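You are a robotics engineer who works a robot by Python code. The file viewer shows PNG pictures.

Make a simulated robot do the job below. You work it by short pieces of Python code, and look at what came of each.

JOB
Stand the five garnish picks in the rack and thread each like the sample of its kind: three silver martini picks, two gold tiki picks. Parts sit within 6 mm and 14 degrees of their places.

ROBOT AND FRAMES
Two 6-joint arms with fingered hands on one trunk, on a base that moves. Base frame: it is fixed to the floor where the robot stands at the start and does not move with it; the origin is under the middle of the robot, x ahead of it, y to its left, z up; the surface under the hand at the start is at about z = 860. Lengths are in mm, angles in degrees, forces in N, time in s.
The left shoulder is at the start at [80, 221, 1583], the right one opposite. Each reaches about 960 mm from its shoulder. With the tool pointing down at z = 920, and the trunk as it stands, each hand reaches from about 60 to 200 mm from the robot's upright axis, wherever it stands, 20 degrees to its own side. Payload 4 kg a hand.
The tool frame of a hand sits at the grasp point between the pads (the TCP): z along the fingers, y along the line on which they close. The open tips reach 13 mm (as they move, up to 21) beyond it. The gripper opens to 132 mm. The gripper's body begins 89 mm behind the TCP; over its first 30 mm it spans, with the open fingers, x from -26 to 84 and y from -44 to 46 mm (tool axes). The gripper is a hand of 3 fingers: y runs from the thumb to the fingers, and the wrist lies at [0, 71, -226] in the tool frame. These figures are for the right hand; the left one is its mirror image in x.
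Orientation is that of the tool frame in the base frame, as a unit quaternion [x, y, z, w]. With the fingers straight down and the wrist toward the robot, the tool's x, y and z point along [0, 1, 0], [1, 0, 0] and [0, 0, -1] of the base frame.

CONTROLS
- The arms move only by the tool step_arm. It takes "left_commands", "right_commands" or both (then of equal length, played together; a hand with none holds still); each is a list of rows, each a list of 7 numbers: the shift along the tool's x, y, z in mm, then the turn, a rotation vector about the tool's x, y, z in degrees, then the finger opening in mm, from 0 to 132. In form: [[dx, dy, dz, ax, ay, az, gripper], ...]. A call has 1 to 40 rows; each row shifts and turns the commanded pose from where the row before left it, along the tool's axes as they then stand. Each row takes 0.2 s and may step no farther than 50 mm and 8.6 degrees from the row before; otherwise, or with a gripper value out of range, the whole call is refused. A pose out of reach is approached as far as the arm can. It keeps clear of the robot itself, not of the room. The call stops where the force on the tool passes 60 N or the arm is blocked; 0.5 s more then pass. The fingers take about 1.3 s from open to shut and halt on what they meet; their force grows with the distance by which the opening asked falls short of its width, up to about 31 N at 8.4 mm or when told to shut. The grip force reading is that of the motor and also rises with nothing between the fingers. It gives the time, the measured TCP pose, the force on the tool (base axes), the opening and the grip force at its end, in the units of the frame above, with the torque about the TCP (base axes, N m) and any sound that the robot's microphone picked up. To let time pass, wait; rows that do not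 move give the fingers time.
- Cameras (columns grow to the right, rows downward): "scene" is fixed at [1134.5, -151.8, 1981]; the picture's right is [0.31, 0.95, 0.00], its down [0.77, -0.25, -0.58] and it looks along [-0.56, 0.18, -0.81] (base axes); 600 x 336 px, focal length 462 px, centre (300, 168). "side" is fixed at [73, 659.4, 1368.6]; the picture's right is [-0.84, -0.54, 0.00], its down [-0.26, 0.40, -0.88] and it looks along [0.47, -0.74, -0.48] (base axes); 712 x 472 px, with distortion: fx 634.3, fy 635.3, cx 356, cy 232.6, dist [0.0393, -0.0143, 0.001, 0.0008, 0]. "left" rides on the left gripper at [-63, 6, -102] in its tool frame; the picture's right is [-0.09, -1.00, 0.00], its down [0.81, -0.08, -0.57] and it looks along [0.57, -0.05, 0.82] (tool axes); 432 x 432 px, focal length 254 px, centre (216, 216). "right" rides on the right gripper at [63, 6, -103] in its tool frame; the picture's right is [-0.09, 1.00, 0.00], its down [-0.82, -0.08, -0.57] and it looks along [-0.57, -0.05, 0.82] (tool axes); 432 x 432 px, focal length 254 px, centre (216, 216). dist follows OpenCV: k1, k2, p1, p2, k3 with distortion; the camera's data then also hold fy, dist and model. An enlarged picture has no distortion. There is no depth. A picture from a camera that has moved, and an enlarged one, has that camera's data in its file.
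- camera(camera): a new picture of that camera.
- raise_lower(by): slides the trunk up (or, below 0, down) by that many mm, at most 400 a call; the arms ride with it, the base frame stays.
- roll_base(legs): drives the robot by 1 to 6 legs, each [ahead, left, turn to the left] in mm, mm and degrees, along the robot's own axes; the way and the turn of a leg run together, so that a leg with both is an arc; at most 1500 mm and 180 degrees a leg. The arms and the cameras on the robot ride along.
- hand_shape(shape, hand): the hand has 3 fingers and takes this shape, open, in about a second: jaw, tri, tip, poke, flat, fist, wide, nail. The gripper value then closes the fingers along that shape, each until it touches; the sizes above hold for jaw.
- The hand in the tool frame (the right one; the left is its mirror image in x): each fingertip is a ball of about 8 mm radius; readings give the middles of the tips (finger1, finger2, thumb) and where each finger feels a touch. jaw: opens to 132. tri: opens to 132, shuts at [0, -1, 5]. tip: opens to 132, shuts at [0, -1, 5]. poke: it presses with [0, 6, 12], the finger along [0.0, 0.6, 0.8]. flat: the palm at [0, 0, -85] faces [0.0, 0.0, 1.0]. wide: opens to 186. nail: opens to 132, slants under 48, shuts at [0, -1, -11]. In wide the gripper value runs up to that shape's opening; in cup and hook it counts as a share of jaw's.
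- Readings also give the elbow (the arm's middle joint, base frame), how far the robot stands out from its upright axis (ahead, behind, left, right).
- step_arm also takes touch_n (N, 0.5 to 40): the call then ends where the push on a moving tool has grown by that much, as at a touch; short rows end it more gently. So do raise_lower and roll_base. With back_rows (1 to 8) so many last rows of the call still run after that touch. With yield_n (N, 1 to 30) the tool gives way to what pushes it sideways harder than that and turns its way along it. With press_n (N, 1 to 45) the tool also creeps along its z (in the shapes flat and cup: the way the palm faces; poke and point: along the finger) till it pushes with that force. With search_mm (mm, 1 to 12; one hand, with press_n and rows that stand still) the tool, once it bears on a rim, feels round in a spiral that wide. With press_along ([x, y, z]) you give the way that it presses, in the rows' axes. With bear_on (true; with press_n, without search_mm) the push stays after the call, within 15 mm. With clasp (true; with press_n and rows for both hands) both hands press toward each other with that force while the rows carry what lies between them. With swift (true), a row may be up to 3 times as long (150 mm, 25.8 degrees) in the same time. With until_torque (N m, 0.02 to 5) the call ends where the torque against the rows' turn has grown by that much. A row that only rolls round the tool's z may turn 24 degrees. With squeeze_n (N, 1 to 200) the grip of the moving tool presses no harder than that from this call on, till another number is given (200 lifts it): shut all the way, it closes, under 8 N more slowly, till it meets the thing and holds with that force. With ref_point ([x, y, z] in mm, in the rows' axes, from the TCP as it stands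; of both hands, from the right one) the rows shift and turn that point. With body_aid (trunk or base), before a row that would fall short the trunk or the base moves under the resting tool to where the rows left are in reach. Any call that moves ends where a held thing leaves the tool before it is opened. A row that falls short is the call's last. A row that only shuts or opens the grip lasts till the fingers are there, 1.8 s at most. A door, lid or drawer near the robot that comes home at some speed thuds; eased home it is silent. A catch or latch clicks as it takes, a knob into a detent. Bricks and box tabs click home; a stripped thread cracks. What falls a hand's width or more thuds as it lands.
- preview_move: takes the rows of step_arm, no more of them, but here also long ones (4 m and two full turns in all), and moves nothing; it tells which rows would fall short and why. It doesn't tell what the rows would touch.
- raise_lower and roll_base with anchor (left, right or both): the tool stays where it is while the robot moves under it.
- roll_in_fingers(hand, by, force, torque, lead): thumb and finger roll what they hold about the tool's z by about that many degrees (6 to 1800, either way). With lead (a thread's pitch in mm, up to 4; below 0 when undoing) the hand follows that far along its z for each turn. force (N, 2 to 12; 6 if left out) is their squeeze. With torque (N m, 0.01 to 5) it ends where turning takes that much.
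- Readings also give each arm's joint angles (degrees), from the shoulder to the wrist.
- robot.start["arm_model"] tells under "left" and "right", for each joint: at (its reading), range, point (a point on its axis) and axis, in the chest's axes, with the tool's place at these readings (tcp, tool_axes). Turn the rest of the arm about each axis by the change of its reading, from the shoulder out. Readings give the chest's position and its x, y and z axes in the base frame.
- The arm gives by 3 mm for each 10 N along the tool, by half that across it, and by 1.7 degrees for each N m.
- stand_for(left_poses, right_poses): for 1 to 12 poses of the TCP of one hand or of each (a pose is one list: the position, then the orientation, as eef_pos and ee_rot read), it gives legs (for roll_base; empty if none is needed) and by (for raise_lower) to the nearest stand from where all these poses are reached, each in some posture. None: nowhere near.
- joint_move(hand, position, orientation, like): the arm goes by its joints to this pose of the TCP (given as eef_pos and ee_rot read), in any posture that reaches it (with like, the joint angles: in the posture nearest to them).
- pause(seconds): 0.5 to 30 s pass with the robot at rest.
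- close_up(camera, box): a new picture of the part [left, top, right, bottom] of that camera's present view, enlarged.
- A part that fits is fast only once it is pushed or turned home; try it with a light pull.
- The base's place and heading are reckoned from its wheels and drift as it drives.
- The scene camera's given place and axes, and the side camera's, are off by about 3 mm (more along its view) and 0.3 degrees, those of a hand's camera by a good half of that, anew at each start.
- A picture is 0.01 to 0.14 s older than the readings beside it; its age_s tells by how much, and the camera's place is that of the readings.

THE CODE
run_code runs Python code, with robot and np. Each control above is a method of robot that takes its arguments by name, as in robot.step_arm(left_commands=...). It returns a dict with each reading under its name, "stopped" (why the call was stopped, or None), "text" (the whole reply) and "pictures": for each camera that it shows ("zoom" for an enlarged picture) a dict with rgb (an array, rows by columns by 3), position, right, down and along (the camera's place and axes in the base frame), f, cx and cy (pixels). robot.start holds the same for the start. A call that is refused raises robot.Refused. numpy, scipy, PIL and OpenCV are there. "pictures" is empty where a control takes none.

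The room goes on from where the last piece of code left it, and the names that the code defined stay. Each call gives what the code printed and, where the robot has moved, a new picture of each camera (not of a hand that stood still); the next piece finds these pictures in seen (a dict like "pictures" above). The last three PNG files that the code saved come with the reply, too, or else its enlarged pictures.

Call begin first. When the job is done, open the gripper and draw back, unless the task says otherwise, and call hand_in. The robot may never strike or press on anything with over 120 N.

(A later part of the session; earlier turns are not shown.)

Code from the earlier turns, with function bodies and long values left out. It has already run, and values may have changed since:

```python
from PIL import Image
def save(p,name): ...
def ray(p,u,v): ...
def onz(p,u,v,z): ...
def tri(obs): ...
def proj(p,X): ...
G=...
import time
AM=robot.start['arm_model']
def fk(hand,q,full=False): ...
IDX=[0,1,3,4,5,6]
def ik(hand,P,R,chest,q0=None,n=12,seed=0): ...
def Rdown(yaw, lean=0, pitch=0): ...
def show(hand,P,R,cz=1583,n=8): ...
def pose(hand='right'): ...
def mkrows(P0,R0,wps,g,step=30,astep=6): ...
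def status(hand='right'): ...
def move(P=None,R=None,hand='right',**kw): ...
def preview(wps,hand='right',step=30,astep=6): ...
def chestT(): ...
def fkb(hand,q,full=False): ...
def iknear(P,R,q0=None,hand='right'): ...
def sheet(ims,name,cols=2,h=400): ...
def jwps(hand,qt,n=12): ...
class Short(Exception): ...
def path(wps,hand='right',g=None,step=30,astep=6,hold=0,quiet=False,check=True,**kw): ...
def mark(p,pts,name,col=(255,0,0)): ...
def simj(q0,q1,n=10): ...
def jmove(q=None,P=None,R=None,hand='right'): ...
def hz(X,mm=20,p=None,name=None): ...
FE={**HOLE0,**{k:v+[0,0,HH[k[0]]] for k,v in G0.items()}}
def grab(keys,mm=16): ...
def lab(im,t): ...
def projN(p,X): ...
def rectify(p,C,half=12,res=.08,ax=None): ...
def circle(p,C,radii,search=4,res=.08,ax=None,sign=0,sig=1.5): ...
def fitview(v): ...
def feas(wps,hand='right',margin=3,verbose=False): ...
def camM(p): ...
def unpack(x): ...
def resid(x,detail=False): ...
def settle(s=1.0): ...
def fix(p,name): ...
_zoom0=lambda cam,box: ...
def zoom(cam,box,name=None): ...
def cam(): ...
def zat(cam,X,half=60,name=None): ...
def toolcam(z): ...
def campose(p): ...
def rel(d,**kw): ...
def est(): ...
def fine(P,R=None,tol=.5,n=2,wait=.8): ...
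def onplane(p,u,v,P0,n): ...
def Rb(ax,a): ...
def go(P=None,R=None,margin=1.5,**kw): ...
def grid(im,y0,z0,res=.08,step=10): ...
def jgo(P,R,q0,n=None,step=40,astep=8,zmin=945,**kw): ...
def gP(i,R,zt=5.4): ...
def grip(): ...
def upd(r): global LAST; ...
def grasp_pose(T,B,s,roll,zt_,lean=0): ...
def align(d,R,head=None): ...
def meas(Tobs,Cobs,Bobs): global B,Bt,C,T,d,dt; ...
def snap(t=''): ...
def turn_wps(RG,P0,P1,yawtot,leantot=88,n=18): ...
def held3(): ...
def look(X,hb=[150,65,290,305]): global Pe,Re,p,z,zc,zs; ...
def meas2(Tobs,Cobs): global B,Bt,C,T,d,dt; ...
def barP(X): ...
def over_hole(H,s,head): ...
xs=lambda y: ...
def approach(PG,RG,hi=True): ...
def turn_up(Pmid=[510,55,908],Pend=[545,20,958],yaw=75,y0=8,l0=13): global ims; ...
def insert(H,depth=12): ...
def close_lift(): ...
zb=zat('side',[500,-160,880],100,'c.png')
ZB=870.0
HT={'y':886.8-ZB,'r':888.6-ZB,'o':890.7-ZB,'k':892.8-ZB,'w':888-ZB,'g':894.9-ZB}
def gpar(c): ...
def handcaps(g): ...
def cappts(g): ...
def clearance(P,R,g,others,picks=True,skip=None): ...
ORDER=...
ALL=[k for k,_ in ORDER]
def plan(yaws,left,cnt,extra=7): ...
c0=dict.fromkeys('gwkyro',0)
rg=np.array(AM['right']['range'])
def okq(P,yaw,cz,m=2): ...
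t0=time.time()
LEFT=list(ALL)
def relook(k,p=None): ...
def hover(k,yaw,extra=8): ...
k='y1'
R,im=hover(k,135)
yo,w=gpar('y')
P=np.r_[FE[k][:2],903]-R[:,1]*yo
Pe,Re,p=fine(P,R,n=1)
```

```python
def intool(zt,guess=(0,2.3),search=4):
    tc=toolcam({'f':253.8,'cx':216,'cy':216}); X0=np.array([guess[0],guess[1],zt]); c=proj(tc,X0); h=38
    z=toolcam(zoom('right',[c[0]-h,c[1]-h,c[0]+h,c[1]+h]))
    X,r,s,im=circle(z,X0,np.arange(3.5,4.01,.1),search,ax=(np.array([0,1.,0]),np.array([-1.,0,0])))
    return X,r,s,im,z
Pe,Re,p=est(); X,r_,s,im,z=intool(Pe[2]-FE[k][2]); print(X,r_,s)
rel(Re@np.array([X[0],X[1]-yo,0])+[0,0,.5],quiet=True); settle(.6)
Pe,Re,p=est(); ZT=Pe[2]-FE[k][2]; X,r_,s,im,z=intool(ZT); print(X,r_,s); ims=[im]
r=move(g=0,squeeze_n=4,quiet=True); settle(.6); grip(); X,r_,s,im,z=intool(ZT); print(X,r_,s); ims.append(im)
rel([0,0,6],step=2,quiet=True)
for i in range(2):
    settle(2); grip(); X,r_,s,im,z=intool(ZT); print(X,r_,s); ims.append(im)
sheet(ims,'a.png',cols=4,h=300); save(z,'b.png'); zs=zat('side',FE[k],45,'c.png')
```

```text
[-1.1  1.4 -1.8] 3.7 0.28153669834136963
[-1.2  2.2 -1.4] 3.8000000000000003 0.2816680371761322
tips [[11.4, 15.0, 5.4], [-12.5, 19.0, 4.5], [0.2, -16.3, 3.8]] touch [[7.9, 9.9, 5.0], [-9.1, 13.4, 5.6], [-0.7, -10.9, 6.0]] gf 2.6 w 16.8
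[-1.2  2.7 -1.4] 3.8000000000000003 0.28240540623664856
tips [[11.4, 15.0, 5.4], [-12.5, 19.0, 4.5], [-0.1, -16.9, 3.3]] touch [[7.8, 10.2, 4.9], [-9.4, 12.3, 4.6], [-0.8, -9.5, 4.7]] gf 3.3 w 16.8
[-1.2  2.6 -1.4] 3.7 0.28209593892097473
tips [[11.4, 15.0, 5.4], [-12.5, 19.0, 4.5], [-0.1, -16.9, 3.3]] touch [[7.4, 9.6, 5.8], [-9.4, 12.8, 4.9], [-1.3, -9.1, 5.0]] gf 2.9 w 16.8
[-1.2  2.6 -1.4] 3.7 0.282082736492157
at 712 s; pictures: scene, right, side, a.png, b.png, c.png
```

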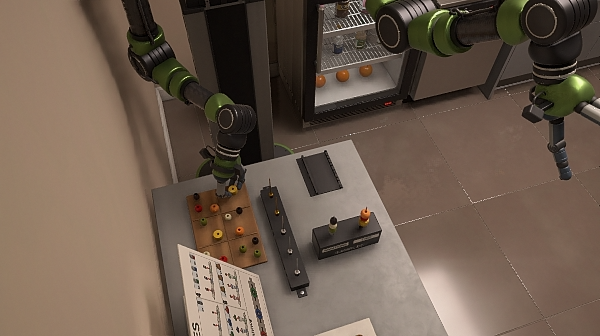

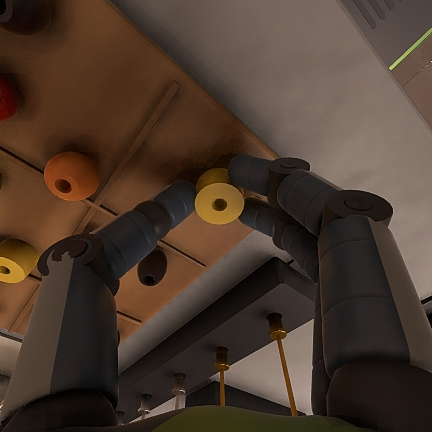

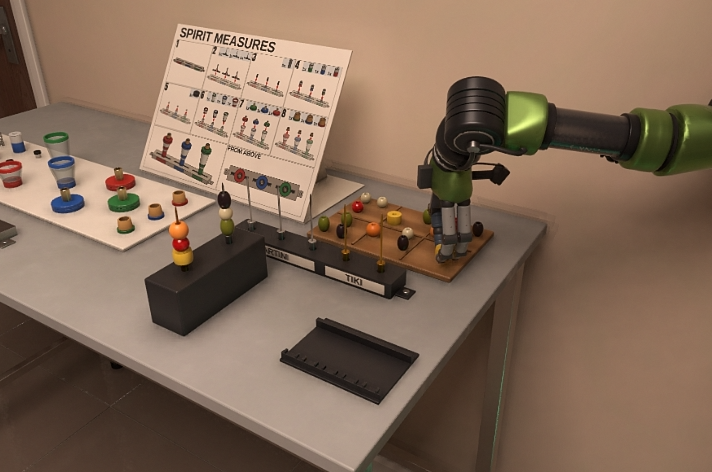

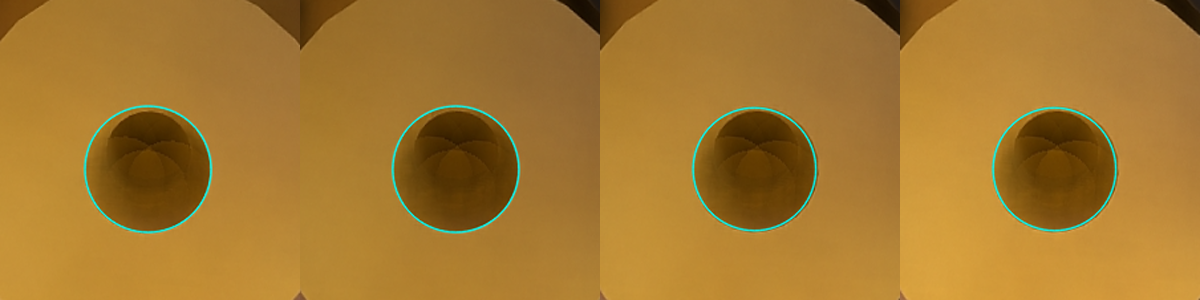

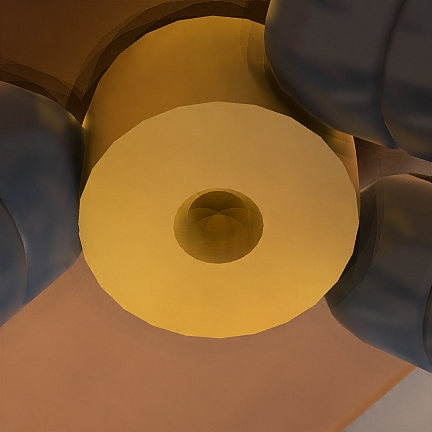

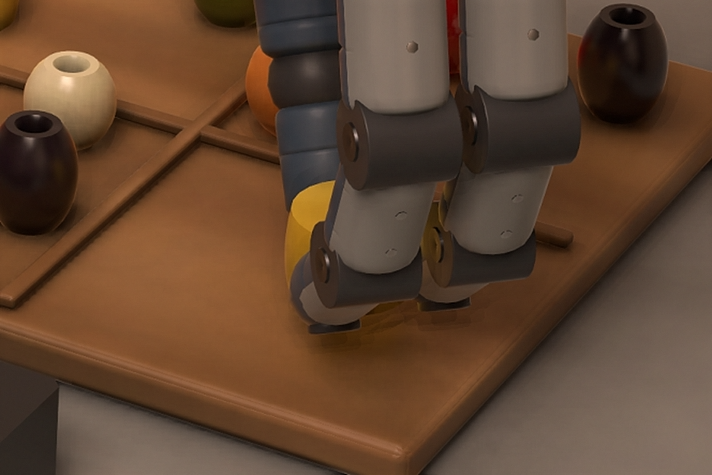

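```python
def touch_centre(n=3):
    A=[]
    for i in range(n):
        t=settle(.5).get('right_touch')
        if t is None or any(x is None for x in t): return None,t
        A.append(t)
    A=np.mean(A,0); p=A[:,:2]
    c=np.linalg.solve(2*(p[1:]-p[0]),(p[1:]**2).sum(1)-(p[0]**2).sum()); return np.r_[c,np.linalg.norm(p[0]-c)],A
print(touch_centre())
TIP={i:FE['h%d'%i]+[0,0,92.6] for i in range(5)}
def carry(i,yaw,cxy,zb):
    P=pose()[0]; R=Rdown(yaw); Pt=TIP[i]+[0,0,4+zb]-R@np.array([cxy[0],cxy[1],0])
    wps=[([P[0],P[1],P[2]+25],None),([P[0]+.25*(Pt[0]-P[0]),min(P[1]+.25*(Pt[1]-P[1]),-95),1010],R),([Pt[0],Pt[1],1010],R),(Pt,R)]
    assert feas(wps,margin=1)
    path(wps[:3],step=14,astep=4,quiet=True); path(wps[3:],step=4,quiet=True)
    Pe,Re,p=fine(Pt,None,tol=.6,n=2); print('aim',Pt,'at',Pe); return Pt
Pt=carry(0,135,[-1.9,2.55],16.5); grip()
z=zoom('right',[166,140,266,240],'a.png'); zs=zat('side',TIP[0],30,'b.png'); zc=zat('scene',TIP[0],25,'c.png')
```

```text
(array([-1.9,  3.1, 12.2]), array([[ 8.2,  9.8,  5.1],
       [-9. , 13. ,  5.1],
       [-0.6, -9. ,  5.1]]))
aim [455.7 -18.6 999. ] at [455.2 -18.4 998.3]
tips [[11.4, 15.0, 5.4], [-12.5, 19.0, 4.5], [0.2, -15.8, 4.1]] touch [[8.2, 9.7, 4.8], [-8.2, 12.9, 4.9], [-0.9, -8.5, 4.7]] gf 3.4 w 16.8
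at 721 s; pictures: scene, right, side, a.png, b.png, c.png
```

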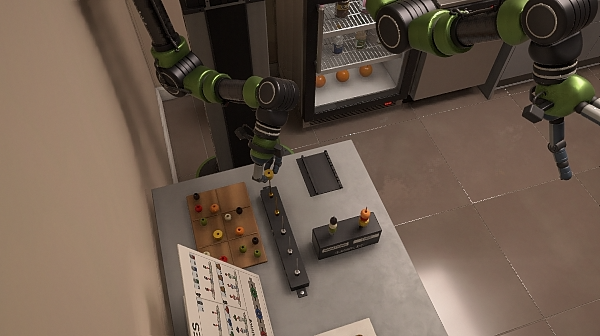

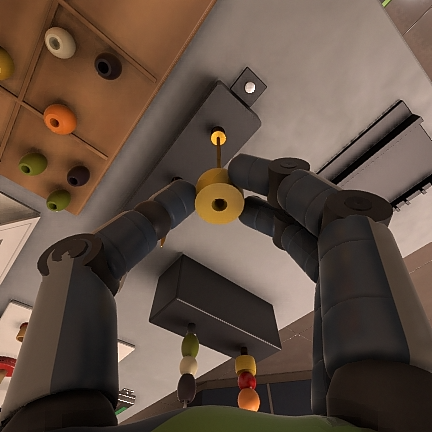

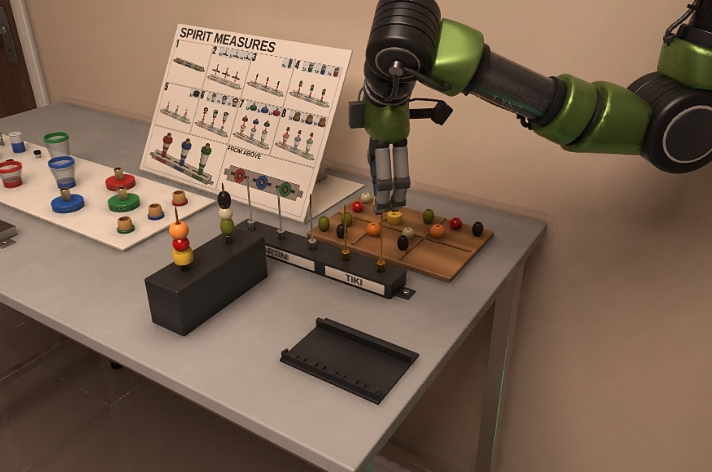

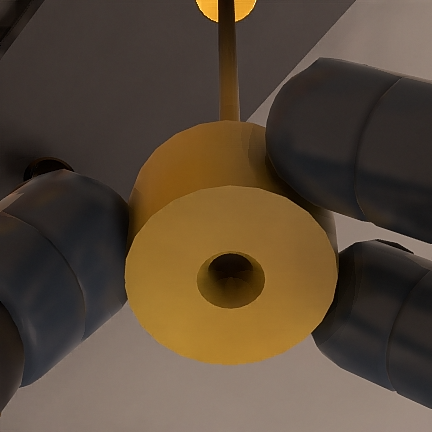

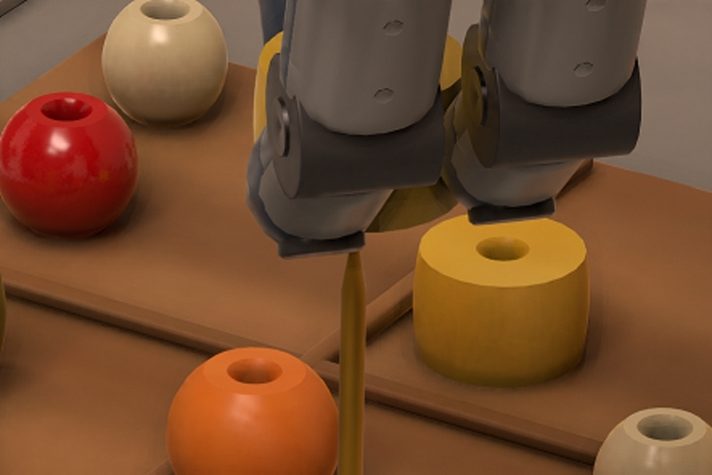

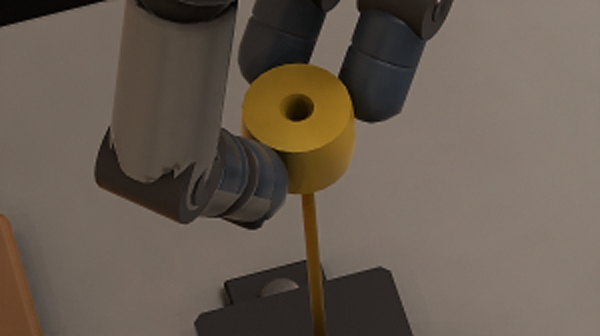

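```python
Pe,Re,p=est(); X,e=tri([(z,231,280),(zc,296,107)]); print(X,e,'tool',Re.T@(X-Pe),'off',X-TIP[0])
r=rel([0,0,-28],step=1.5,touch_n=2); settle(.5); grip(); print(LAST['right_mean force'])
z=zoom('right',[166,150,266,250],'a.png')
```

```text
[453.7 -15.8 999.6] [0.11268936220437703, 0.1126893622043399] tool [-0.7  2.9 -1.4] off [-1.6 -0.4 21.2]
right P [456.3 -18.7 969.7] z [-0.01, -0.0, -1.0] q [-38, 6, 0, 104, 140, 101, 72] F [0.3, -1.1, -0.1] w 16.8 gf 2.9 chest [5.1, 1.9, 1485.3] t 725.5
tips [[11.4, 15.0, 5.4], [-12.5, 19.0, 4.5], [0.2, -15.8, 4.1]] touch [[8.5, 10.0, 5.4], [-9.5, 12.7, 4.2], [-0.7, -9.4, 4.8]] gf 2.7 w 16.8
[-0.01, 0.15, -0.42]
at 726 s; pictures: scene, right, side, a.png
```

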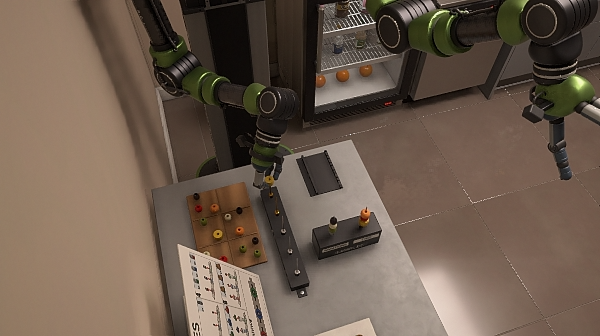

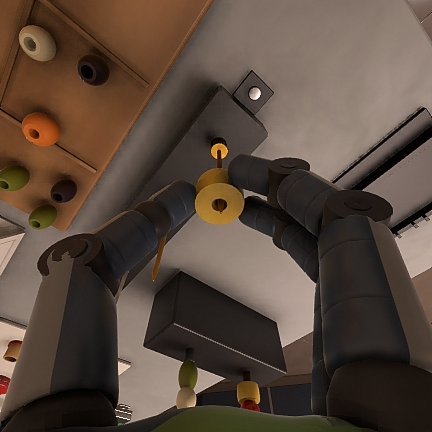

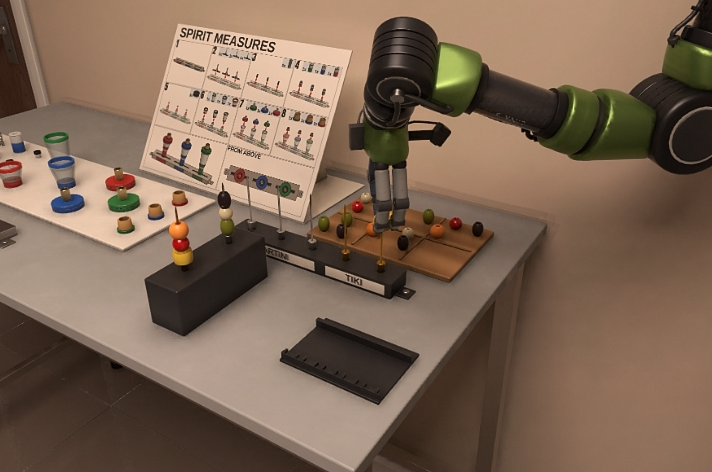

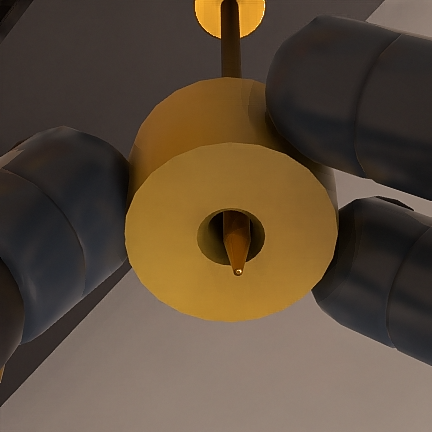

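```python
STACK={i:899.8 for i in range(5)}
def slide_release(i,zb,w,gap=3):
    P=pose()[0]
    r=rel([0,0,STACK[i]+gap+zb-P[2]],step=3,touch_n=2.5); grip()
    move(g=w+9,quiet=True); settle(.5)
    z=zoom('right',[156,140,276,260])
    P=pose()[0]; move([P[0],P[1],1010],None,step=12,quiet=True); return z
z=slide_release(0,15.4,w); STACK[0]+=HT['y']; LEFT.remove('y1'); save(z,'a.png')
zs=zat('side',FE['h0']+[0,0,45],55,'b.png')
```

```text
right P [455.1 -19.9 921.5] z [-0.01, -0.0, -1.0] q [-38, 4, 0, 98, 140, 95, 77] F [0.1, 0.9, -0.1] w 16.8 gf 3.0 chest [5.1, 1.9, 1485.3] t 730.0
tips [[11.4, 15.0, 5.4], [-12.5, 19.0, 4.5], [0.2, -15.8, 4.1]] touch [[8.4, 10.0, 6.0], [-8.7, 12.5, 5.4], [-0.9, -9.1, 4.8]] gf 3.0 w 16.8
at 734 s; pictures: scene, right, side, a.png, b.png
```

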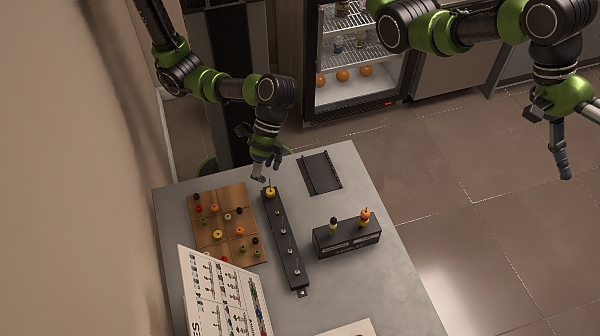

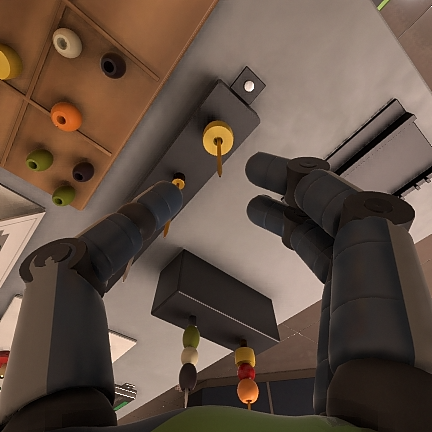

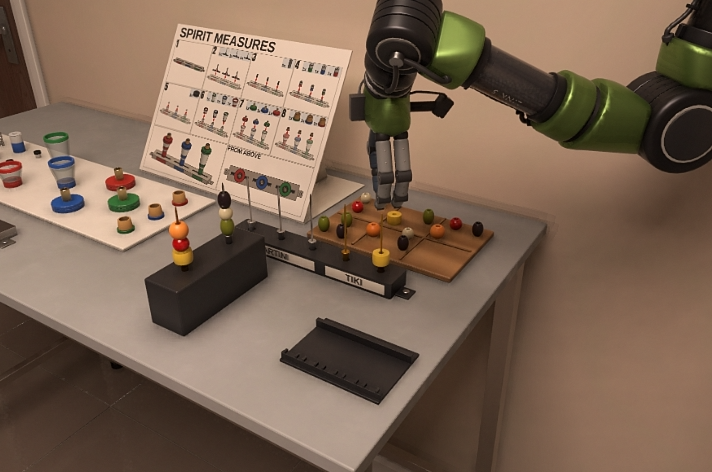

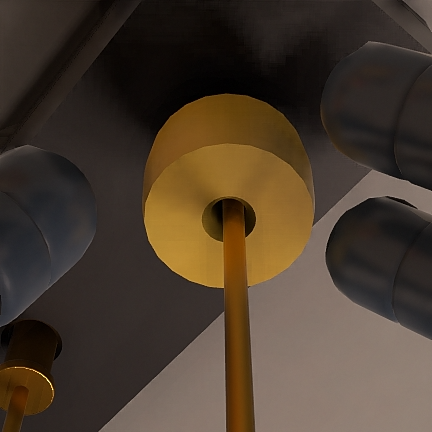

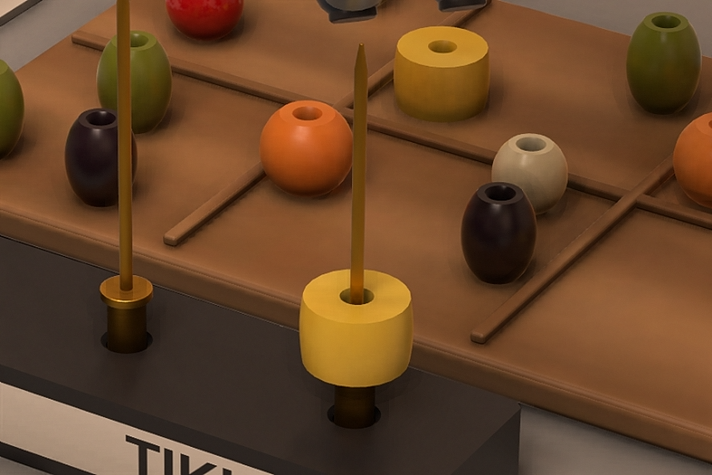

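```python
print(onz(zb,131,188,872),onz(zb,604,323,872),onz(zb,358,166,872),onz(zb,515,208,872))
yr=onz(zb,131,188,872)[1]
def ribgap(P,R,w,extra):
    o=[]
    for g in (w,w+extra):
        for x in (-17,-7,7,17): o+= [[x,g/2+y,0] for y in (4,9)]
        for x in (-5,5): o+=[[x,-g/2-y,0] for y in (6,11)]
    X=P+np.array(o)@R.T
    return min(np.abs(X[:,0]-545.3).min(),np.abs(X[:,0]-460.2).min(),np.abs(X[:,1]-yr).min())-2
FEAS={k:[y for y in range(70,186,5) if all(okq(np.r_[FE[k][:2],z_],y,1485,1.5) for z_ in (885,930))] for k in LEFT}
def plan(left,cnt,extra=7):
    left=list(left); cnt=dict(cnt); out=[]; prev={'w':'g','k':'w','r':'y','o':'r'}
    while left:
        cands=[]
        for k in left:
            if k[0] in prev and cnt[prev[k[0]]]<=cnt[k[0]]: continue
            yo,w=gpar(k[0]); oth=[o for o in left if o!=k and np.linalg.norm(FE[o][:2]-FE[k][:2])<100]
            for yaw in FEAS[k]:
                R=Rdown(yaw); P=np.r_[FE[k][:2],885.5]-R[:,1]*yo
                c=clearance(P,R,w+extra,oth); rb=ribgap(P,R,w,extra)
                cands.append((round(float(min(c[0],14)-(4 if rb<0 else 0)-abs(yaw-130)*.01),2),k,yaw,round(float(c[0]),1),c[1],round(float(rb),1)))
        b=max(cands); out.append(b); left.remove(b[1]); cnt[b[1][0]]+=1
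    return out
CNT=dict.fromkeys('gwkyro',0); CNT['y']=1
PL=plan(LEFT,CNT)
for o in PL: print(o)
```

```text
[ 625.3 -159.4  872. ] [ 377.6 -160.3  872. ] [ 543.1 -239.6  872. ] [ 457.5 -239.5  872. ]
(6.94, 'g1', 95, 7.3, 'g2', 36.3)
(8.14, 'w2', 125, 8.2, 'y2', 1.4)
(13.85, 'k3', 115, 14.6, 'r2', 31.9)
(10.38, 'r2', 150, 10.6, 'g3', 4.6)
(9.95, 'o1', 125, 14.8, 'k1', -0.5)
(9.6, 'y2', 90, 16.3, 'w1', -1.8)
(5.37, 'r1', 150, 9.6, 'card', -1.4)
(5.91, 'o2', 95, 10.3, 'w1', -1.9)
(13.8, 'g3', 110, 14.5, 'w1', 1.1)
(11.87, 'w3', 135, 11.9, 'card', 34.5)
(13.6, 'k2', 170, 14.4, 'g2', 5.7)
(14.0, 'g2', 130, 34.5, 'card', 6.8)
(-4.16, 'w1', 165, 0.2, 'k1', -1.2)
(10.0, 'k1', 130, 30.6, 'h0', -1.5)
at 734 s; pictures: none, as the robot has not moved
```

```python
from functools import lru_cache
def tables(left,extra=7):
    TB={}
    for k in left:
        yo,w=gpar(k[0])
        for yaw in FEAS[k]:
            R=Rdown(yaw); P=np.r_[FE[k][:2],885.5]-R[:,1]*yo
            st=clearance(P,R,w+extra,[])[0]
            TB[k,yaw]=(st,{o:clearance(P,R,w+extra,[o])[0] for o in left if o!=k and np.linalg.norm(FE[o][:2]-FE[k][:2])<100},ribgap(P,R,w,extra))
    return TB
TB=tables(LEFT)
def bestorder(left,cnt0,pen=3):
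    prev={'w':'g','k':'w','r':'y','o':'r'}; tot={c:cnt0[c]+sum(k[0]==c for k in left) for c in cnt0}
    @lru_cache(None)
    def f(rem):
        if not rem: return (99,0,())
        cnt={c:tot[c]-sum(k[0]==c for k in rem) for c in tot}; best=(-99,0,())
        for k in rem:
            if k[0] in prev and cnt[prev[k[0]]]<=cnt[k[0]]: continue
            r2=rem-{k}; b=None
            for yaw in FEAS[k]:
                st,d,rb=TB[k,yaw]; c=min([st]+[v for o,v in d.items() if o in r2])
                sc=min(c,12)-(pen if rb<0 else 0)-abs(yaw-130)*.005
                if b is None or sc>b[0]: b=(sc,yaw,c,rb)
            s=f(r2); cand=(round(min(b[0],s[0]),2),b[0]+s[1],((k,b[1],round(float(b[2]),1),round(float(b[3]),1)),)+s[2])
            if cand[:2]>best[:2]: best=cand
        return best
    return f(frozenset(left))
res=bestorder(LEFT,CNT); print(res[0]); PL=list(res[2])
for o in PL: print(o)
```

```text
5.9
('r1', 150, 9.6, -1.4)
('o2', 165, 9.1, -1.2)
('g3', 110, 14.5, 1.1)
('w2', 100, 11.1, 5.5)
('k1', 170, 12.4, -1.9)
('g1', 95, 7.3, 36.3)
('w1', 115, 12.8, -1.5)
('y2', 135, 12.7, -1.7)
('r2', 90, 13.8, 12.5)
('o1', 95, 12.6, 0.1)
('k2', 165, 12.6, 4.6)
('g2', 130, 34.5, 6.8)
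('w3', 135, 11.9, 34.5)
('k3', 130, 52.7, 30.5)
at 734 s; pictures: none, as the robot has not moved
```

```python
XB=0.7
def servo(k,yo,tol=.45,n=3):
    for i in range(n+1):
        settle(.6); Pe,Re,p=est(); zt=Pe[2]-FE[k][2]
        X,r_,s,im,z=intool(zt); e=np.array([X[0]-XB,X[1]-yo,0])
        print('  servo z %.1f err'%Pe[2],e[:2],'r %.1f s %.2f'%(r_,s))
        if s<.17: raise Short('hole not found')
        if np.abs(e).max()<tol or i==n: break
        rel(Re@e,quiet=True)
    return X,zt,im,z
def pick(k,yaw,extra=7,sq=4):
    global ims
    yo,w=gpar(k[0]); R=Rdown(yaw); c=FE[k]; P=pose()[0]
    Ph=np.r_[c[:2],c[2]+21]-R@np.array([XB,yo,0])
    wps=[([P[0],P[1],1010],None)] if P[2]<1000 else []
    mid=[min(Ph[0],560),min(max(Ph[1],-150),-100),1005]
    wps+=[(mid,Rdown(135)),([Ph[0],Ph[1],945],R),(Ph,R)]
    assert feas(wps,margin=1)
    path(wps[:-1],g=w+extra,step=22,astep=5,quiet=True); path(wps[-1:],step=8,quiet=True)
    servo(k,yo,.6,2)
    zg=ZB+max(HT[k[0]]/2,10.4)+4.7
    r=rel([0,0,zg-est()[0][2]],step=2,touch_n=2.5,quiet=True); grip()
    X,zt,im,z=servo(k,yo); ims=[z['rgb']]
    return finish_pick(k,X,zt,sq)
def finish_pick(k,X,zt,sq=4):
    global G
    move(g=0,squeeze_n=sq,quiet=True); settle(.5); grip(); X1,r_,s,im,z=intool(zt); ims.append(z['rgb'])
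    rel([0,0,5],step=1.5,quiet=True); settle(1.5); grip(); X2,r_,s,im,z=intool(zt); ims.append(z['rgb'])
    print('  in tool',X,X1,X2,'s %.2f'%s); sheet(ims,'a.png',cols=3,h=360)
    G=dict(k=k,X=X2,zb=zt+HT[k[0]],w=gpar(k[0])[1],zt=zt)
    assert held3() and np.abs(X2-X1).max()<1.2
    return G
pick('r1',150)
```

```text
servo z 910.8 err [-1.1 -0.4] r 3.8 s 0.28
  servo z 909.8 err [0.7 0.2] r 3.7 s 0.28
  servo z 909.7 err [0.6 0.2] r 3.7 s 0.28
tips [[11.9, 19.7, 5.3], [-11.5, 20.2, 5.1], [-0.4, -22.2, 3.7]] touch [None, [-16.4, 19.7, 13.7], None] gf 0.1 w 25.9
  servo z 886.7 err [-1.7 -0.2] r 3.8 s 0.28
  servo z 887.2 err [-2.3  1.1] r 3.8 s 0.28
  servo z 885.5 err [-1.3  1.3] r 3.7 s 0.28
  servo z 885.9 err [-0.6  0.2] r 3.7 s 0.28
tips [[11.3, 11.3, 6.4], [-12.2, 11.9, 5.0], [0.3, -15.8, 3.9]] touch [[6.7, 7.0, 7.4], [-7.0, 8.3, 7.0], [0.3, -9.9, 5.6]] gf 4.5 w 11.1
tips [[11.8, 10.9, 4.8], [-11.9, 12.1, 5.7], [0.3, -15.8, 3.9]] touch [[7.6, 7.2, 5.5], [-6.8, 8.5, 6.9], [0.7, -9.2, 4.3]] gf 3.7 w 11.2
  in tool [ 0.1  2.7 -3. ] [ 1.2  1.5 -3. ] [ 1.   1.4 -3. ] s 0.28
at 753 s; pictures: scene, right, side, a.png
```

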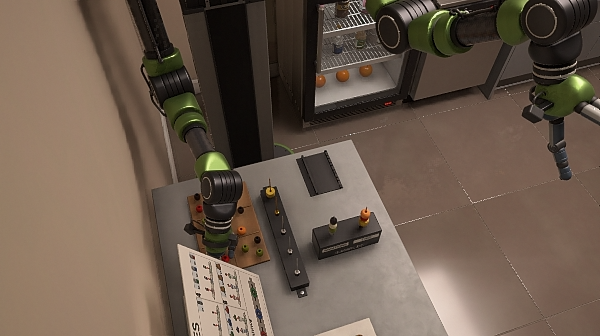

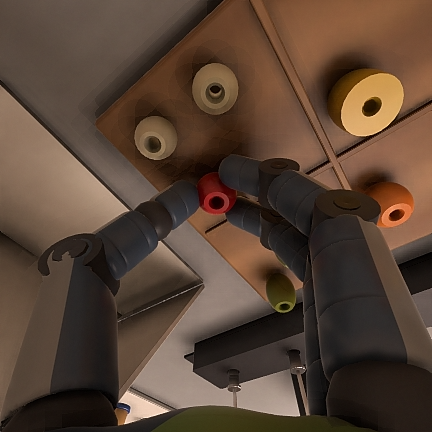

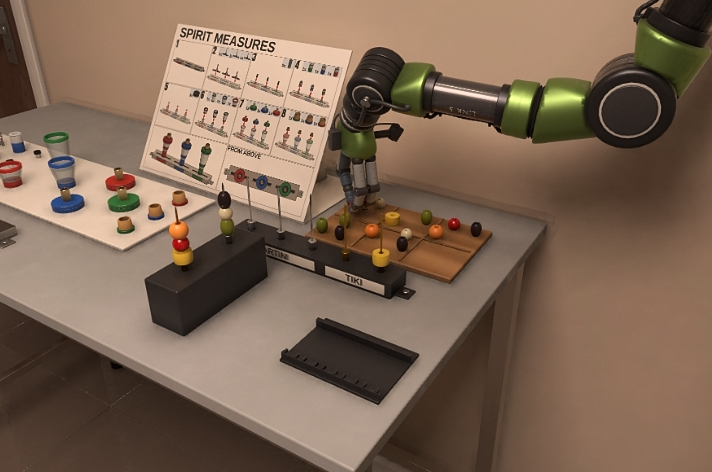

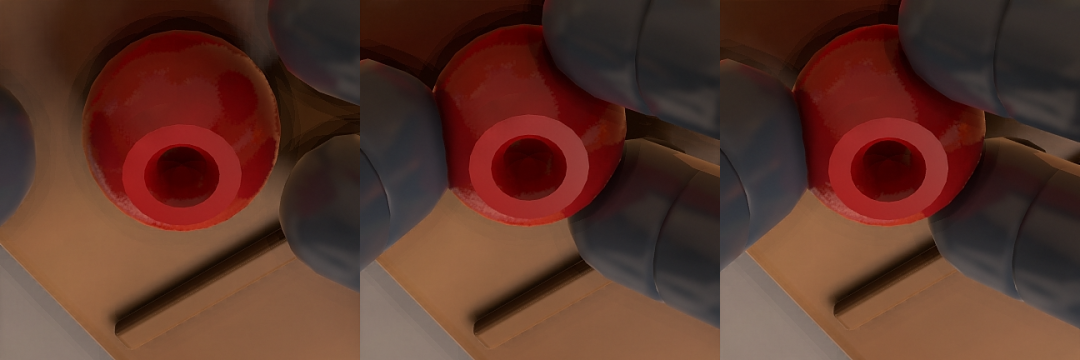

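```python
YAWH={0:133,1:125,2:120,3:122,4:131}
def over(i):
    X=G['X']; R=Rdown(YAWH[i]); P=pose()[0]; zb=G['zb']
    Pt=TIP[i]+[0,0,3+zb]-R@np.array([X[0],X[1],0])
    wps=[([P[0],P[1],925],None),([min(P[0],590),min(max(P[1],-150),-100),1008],Rdown(135)),([Pt[0],Pt[1],1008],R),(Pt,R)]
    assert feas(wps,margin=1)
    path(wps[:1],step=7,quiet=True); path(wps[1:3],step=14,astep=3.5,quiet=True); path(wps[3:],step=4,quiet=True)
    X2,r_,s,im,z=intool(G['zt']); print('  in tool now',X2,'s %.2f'%s); grip()
    assert held3() and np.abs(X2-X).max()<1.5
    Pt=TIP[i]+[0,0,3+zb]-R@np.array([X2[0],X2[1],0])
    Pe,Re,p=fine(Pt,None,tol=.8,n=2); print('  aim',Pt,'at',Pe)
    a=zoom('right',[166,140,266,240]); b=zat('side',TIP[i],30); c=zat('scene',TIP[i],25)
    sheet([a['rgb'],b['rgb'],c['rgb']],'b.png',cols=3,h=330)
def onto(i):
    d=3+HT[G['k'][0]]+7
    r=rel([0,0,-d],step=1.5,touch_n=1.8,quiet=True); st=r.get('stopped'); settle(.5); grip()
    X2,r_,s,im,z=intool(G['zt']); print('  in tool after',X2,'s %.2f'%s); save(z,'c.png')
    return st,X2
over(0); onto(0)
```

```text
STOPPED: stopped in row 14 (right hand): the held thing left the tool; the commanded pose is now the measured one
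clock: 757.8
left_eef_pos: [875.7, 419.7, 1410.7]
left_ee_rot: [0.52, 0.665, 0.423, 0.33]
left_wrist_force: [0.1, -0.5, -0.5]
left_torque: [0.01, 0.05, 0.01]
left_gripper_width: 132.0
left_grasp_force: 0.1
left_shape: jaw
left_fingertips: [[-12.5, 74.2, 5.3], [11.7, 73.7, 4.6], [-0.5, -74.8, 3.8]]
left_joint angles: [14.0, 67.1, 0.0, 64.9, -0.1, -106.8, -0.1]
left_elbow: [430.5, 308.2, 1375.6]
right_eef_pos: [543.7, -99.9, 1007.5]
right_ee_rot: [-0.378, 0.926, 0.001, -0.001]
right_wrist_force: [0.2, -0.3, -0.3]
right_torque: [-0.01, -0.03, -0.01]
right_gripper_width: 0.2
right_grasp_force: 0.0
right_shape: jaw
right_fingertips: [[11.7, 6.4, 5.3], [-12.5, 4.9, 5.5], [0.1, -9.9, 3.9]]
right_joint angles: [-22.5, 12.4, 0.0, 102.3, 143.1, 95.9, 57.9]
right_elbow: [188.0, -173.7, 1125.4]
right joints allow a turn about the tool's z of: [30.0, -40.0]
trunk travel left (down, up): [-737.0, 103.0]
robot x, y, heading: [2.7, -1.3, -0.0]
stands out: [925.0, 290.0, 449.0, 313.0]
chest position: [5.0, 0.9, 1484.3]
chest axes: [[1.0, 0.0, -0.0036], [0.0, 1.0, -0.0008], [0.0036, 0.0008, 1.0]]
stopped in row 14 (right hand): the held thing left the tool; the commanded pose is now the measured one
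Traceback (most recent call last):
  File "code118", line 20, in <module>
    over(0); onto(0)
    ~~~~^^^
  File "code118", line 8, in over
    path(wps[:1],step=7,quiet=True); path(wps[1:3],step=14,astep=3.5,quiet=True); path(wps[3:],step=4,quiet=True)
                                     ~~~~^^^^^^^^^^^^^^^^^^^^^^^^^^^^^^^^^^^^^^^
  File "code11", line 21, in path
    print(r['text']); raise Short('off by %.1f'%e)
                      ^^^^^^^^^^^^^^^^^^^^^^^^^^^^
Short: off by 120.9
at 758 s; pictures: scene, right, side
```

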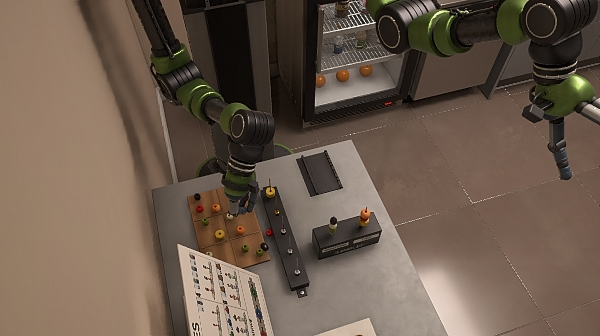

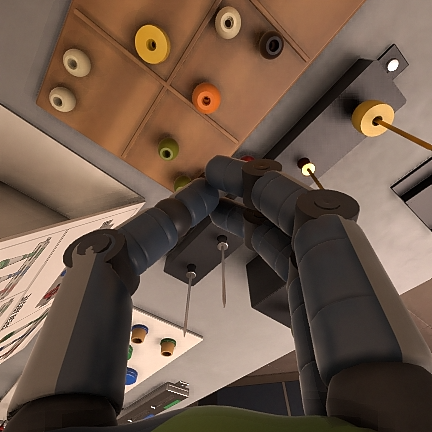

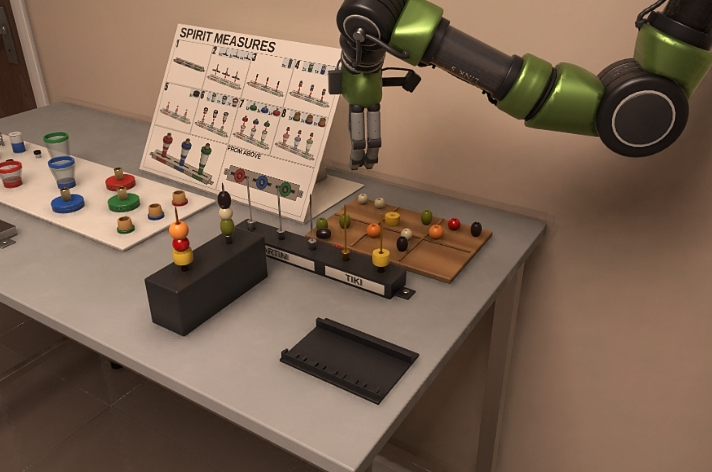

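```python
move(g=60,quiet=True); go([520,-125,985],Rdown(150,5),quiet=True); settle(1.5)
Pe,Re,p=est()
z=hz([575,-75,875],50,p,'a.png'); zc=zat('scene',[570,-90,875],40,'b.png'); zs=zat('side',[570,-90,880],50,'c.png')
```

```text
at 762 s; pictures: scene, right, side, a.png, b.png, c.png
```

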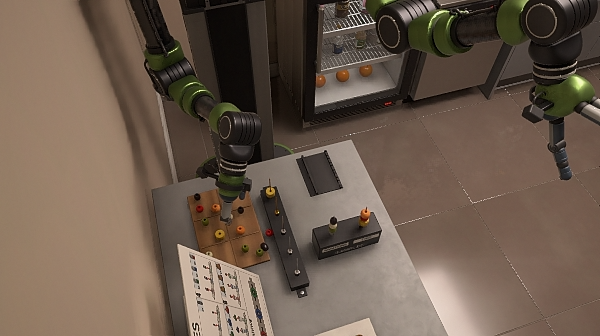

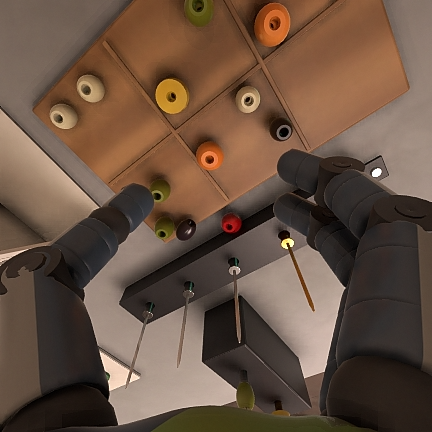

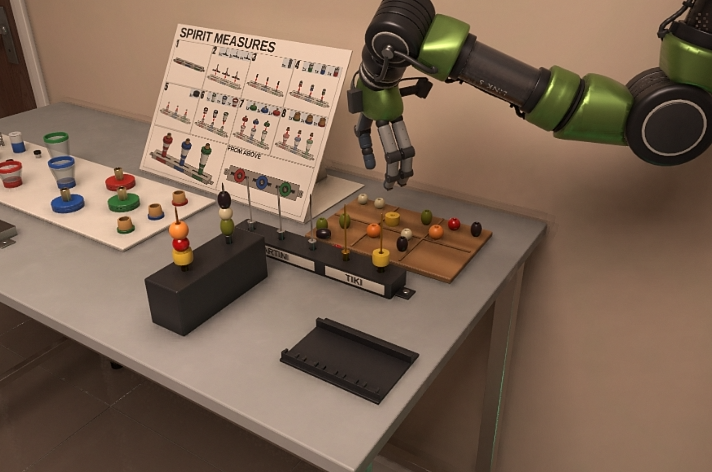

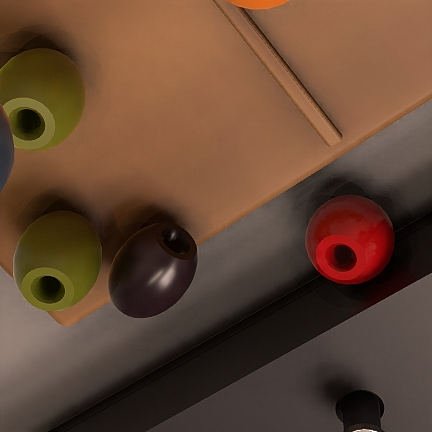

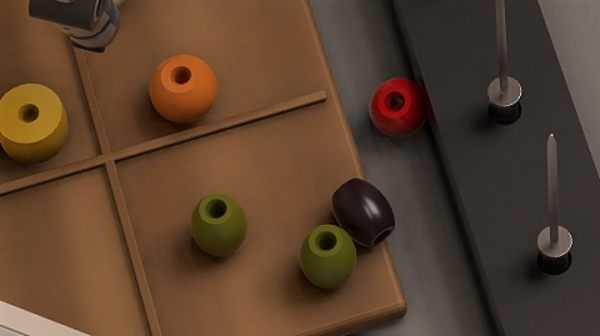

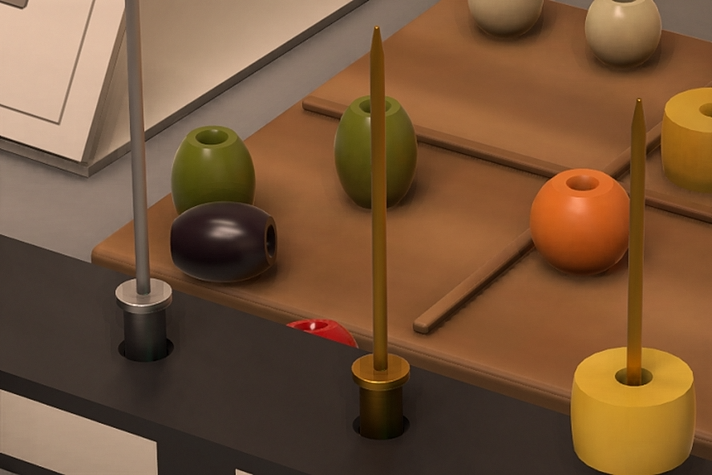

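```python
def survey(keys,search=5):
    p=cam(); out={}
    for k in keys:
        z=hz(FE[k],14,p)
        if z is None: continue
        X,r,s,im=circle(z,FE[k],np.arange(3.6,3.91,.1),search)
        print(k,X-FE[k],'%.2f'%s,end=' | ')
        if s>(.2 if k[0]=='w' else .24): out[k]=X
    print(); return out
FE['r1']=onz(z,339,257,878.6); print(FE['r1'],onz(zc,396,101,878.6))
print('k2 ends',tri([(z,176,240),(zs,271,240)]),onz(zc,381,239,879.2),onz(zc,347,185,879.2))
N=survey([k for k in LEFT if k!='k2'])
go([455,-190,975],Rdown(140,10),g=90,quiet=True); settle(1.2)
N2=survey([k for k in LEFT if k not in ('k2','r1')])
Image.fromarray(np.zeros((8,8,3),'uint8')).save('a.png')
```

```text
[556.6 -51.9 878.6] [556.4 -50.6 878.6]
k2 ends (array([584.8, -77.5, 880.2]), [0.6605471639227827, 0.6605471639226774]) [606.9 -70.  879.2] [583.3 -75.8 879.2]
y2 [-0.3  4.4  0. ] 0.28 | g1 [-2.5  3.8  0. ] 0.18 | g2 [-1.  5.  0.] 0.23 | r1 [-0.3  0.7  0. ] 0.26 | w1 [-0.8  3.3  0. ] 0.26 | w2 [0.8 5.  0. ] 0.20 | w3 [2.5 4.6 0. ] 0.16 | o1 [-3.3  2.   0. ] 0.28 | k1 [-1.5  3.2  0. ] 0.28 | 
y2 [0.3 4.3 0. ] 0.28 | g1 [-3.6  4.6  0. ] 0.18 | g2 [-0.8  5.   0. ] 0.23 | g3 [1.2 3.4 0. ] 0.28 | r2 [1.6 2.4 0. ] 0.28 | w1 [-0.2  3.   0. ] 0.27 | w2 [4.5 5.  0. ] 0.14 | w3 [2.6 3.  0. ] 0.11 | o2 [0.5 2.4 0. ] 0.28 | o1 [-2.8  1.7  0. ] 0.28 | k1 [-0.8  2.9  0. ] 0.28 | k3 [1.2 2.7 0. ] 0.28 |
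at 765 s; pictures: scene, right, side, a.png
```

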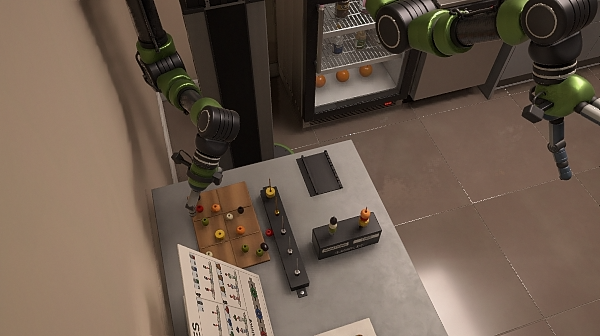

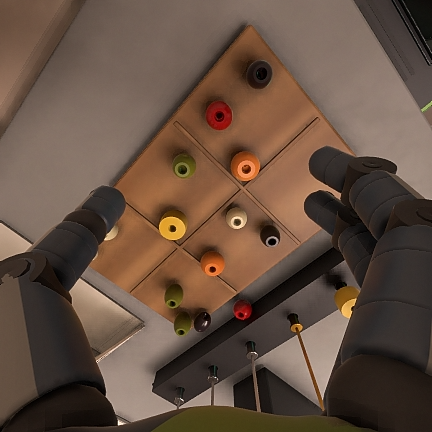

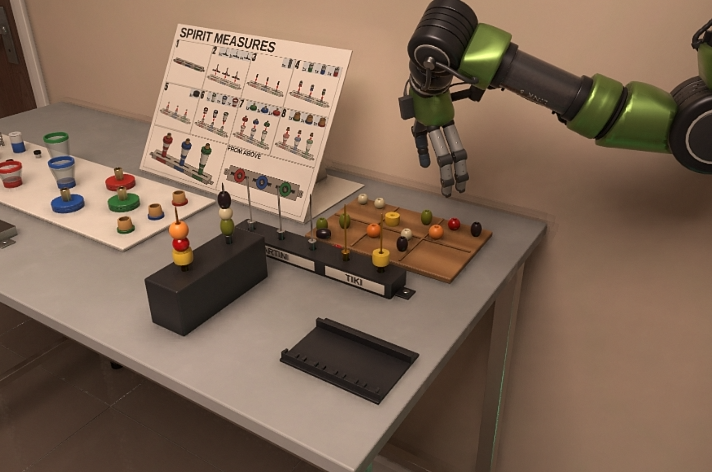

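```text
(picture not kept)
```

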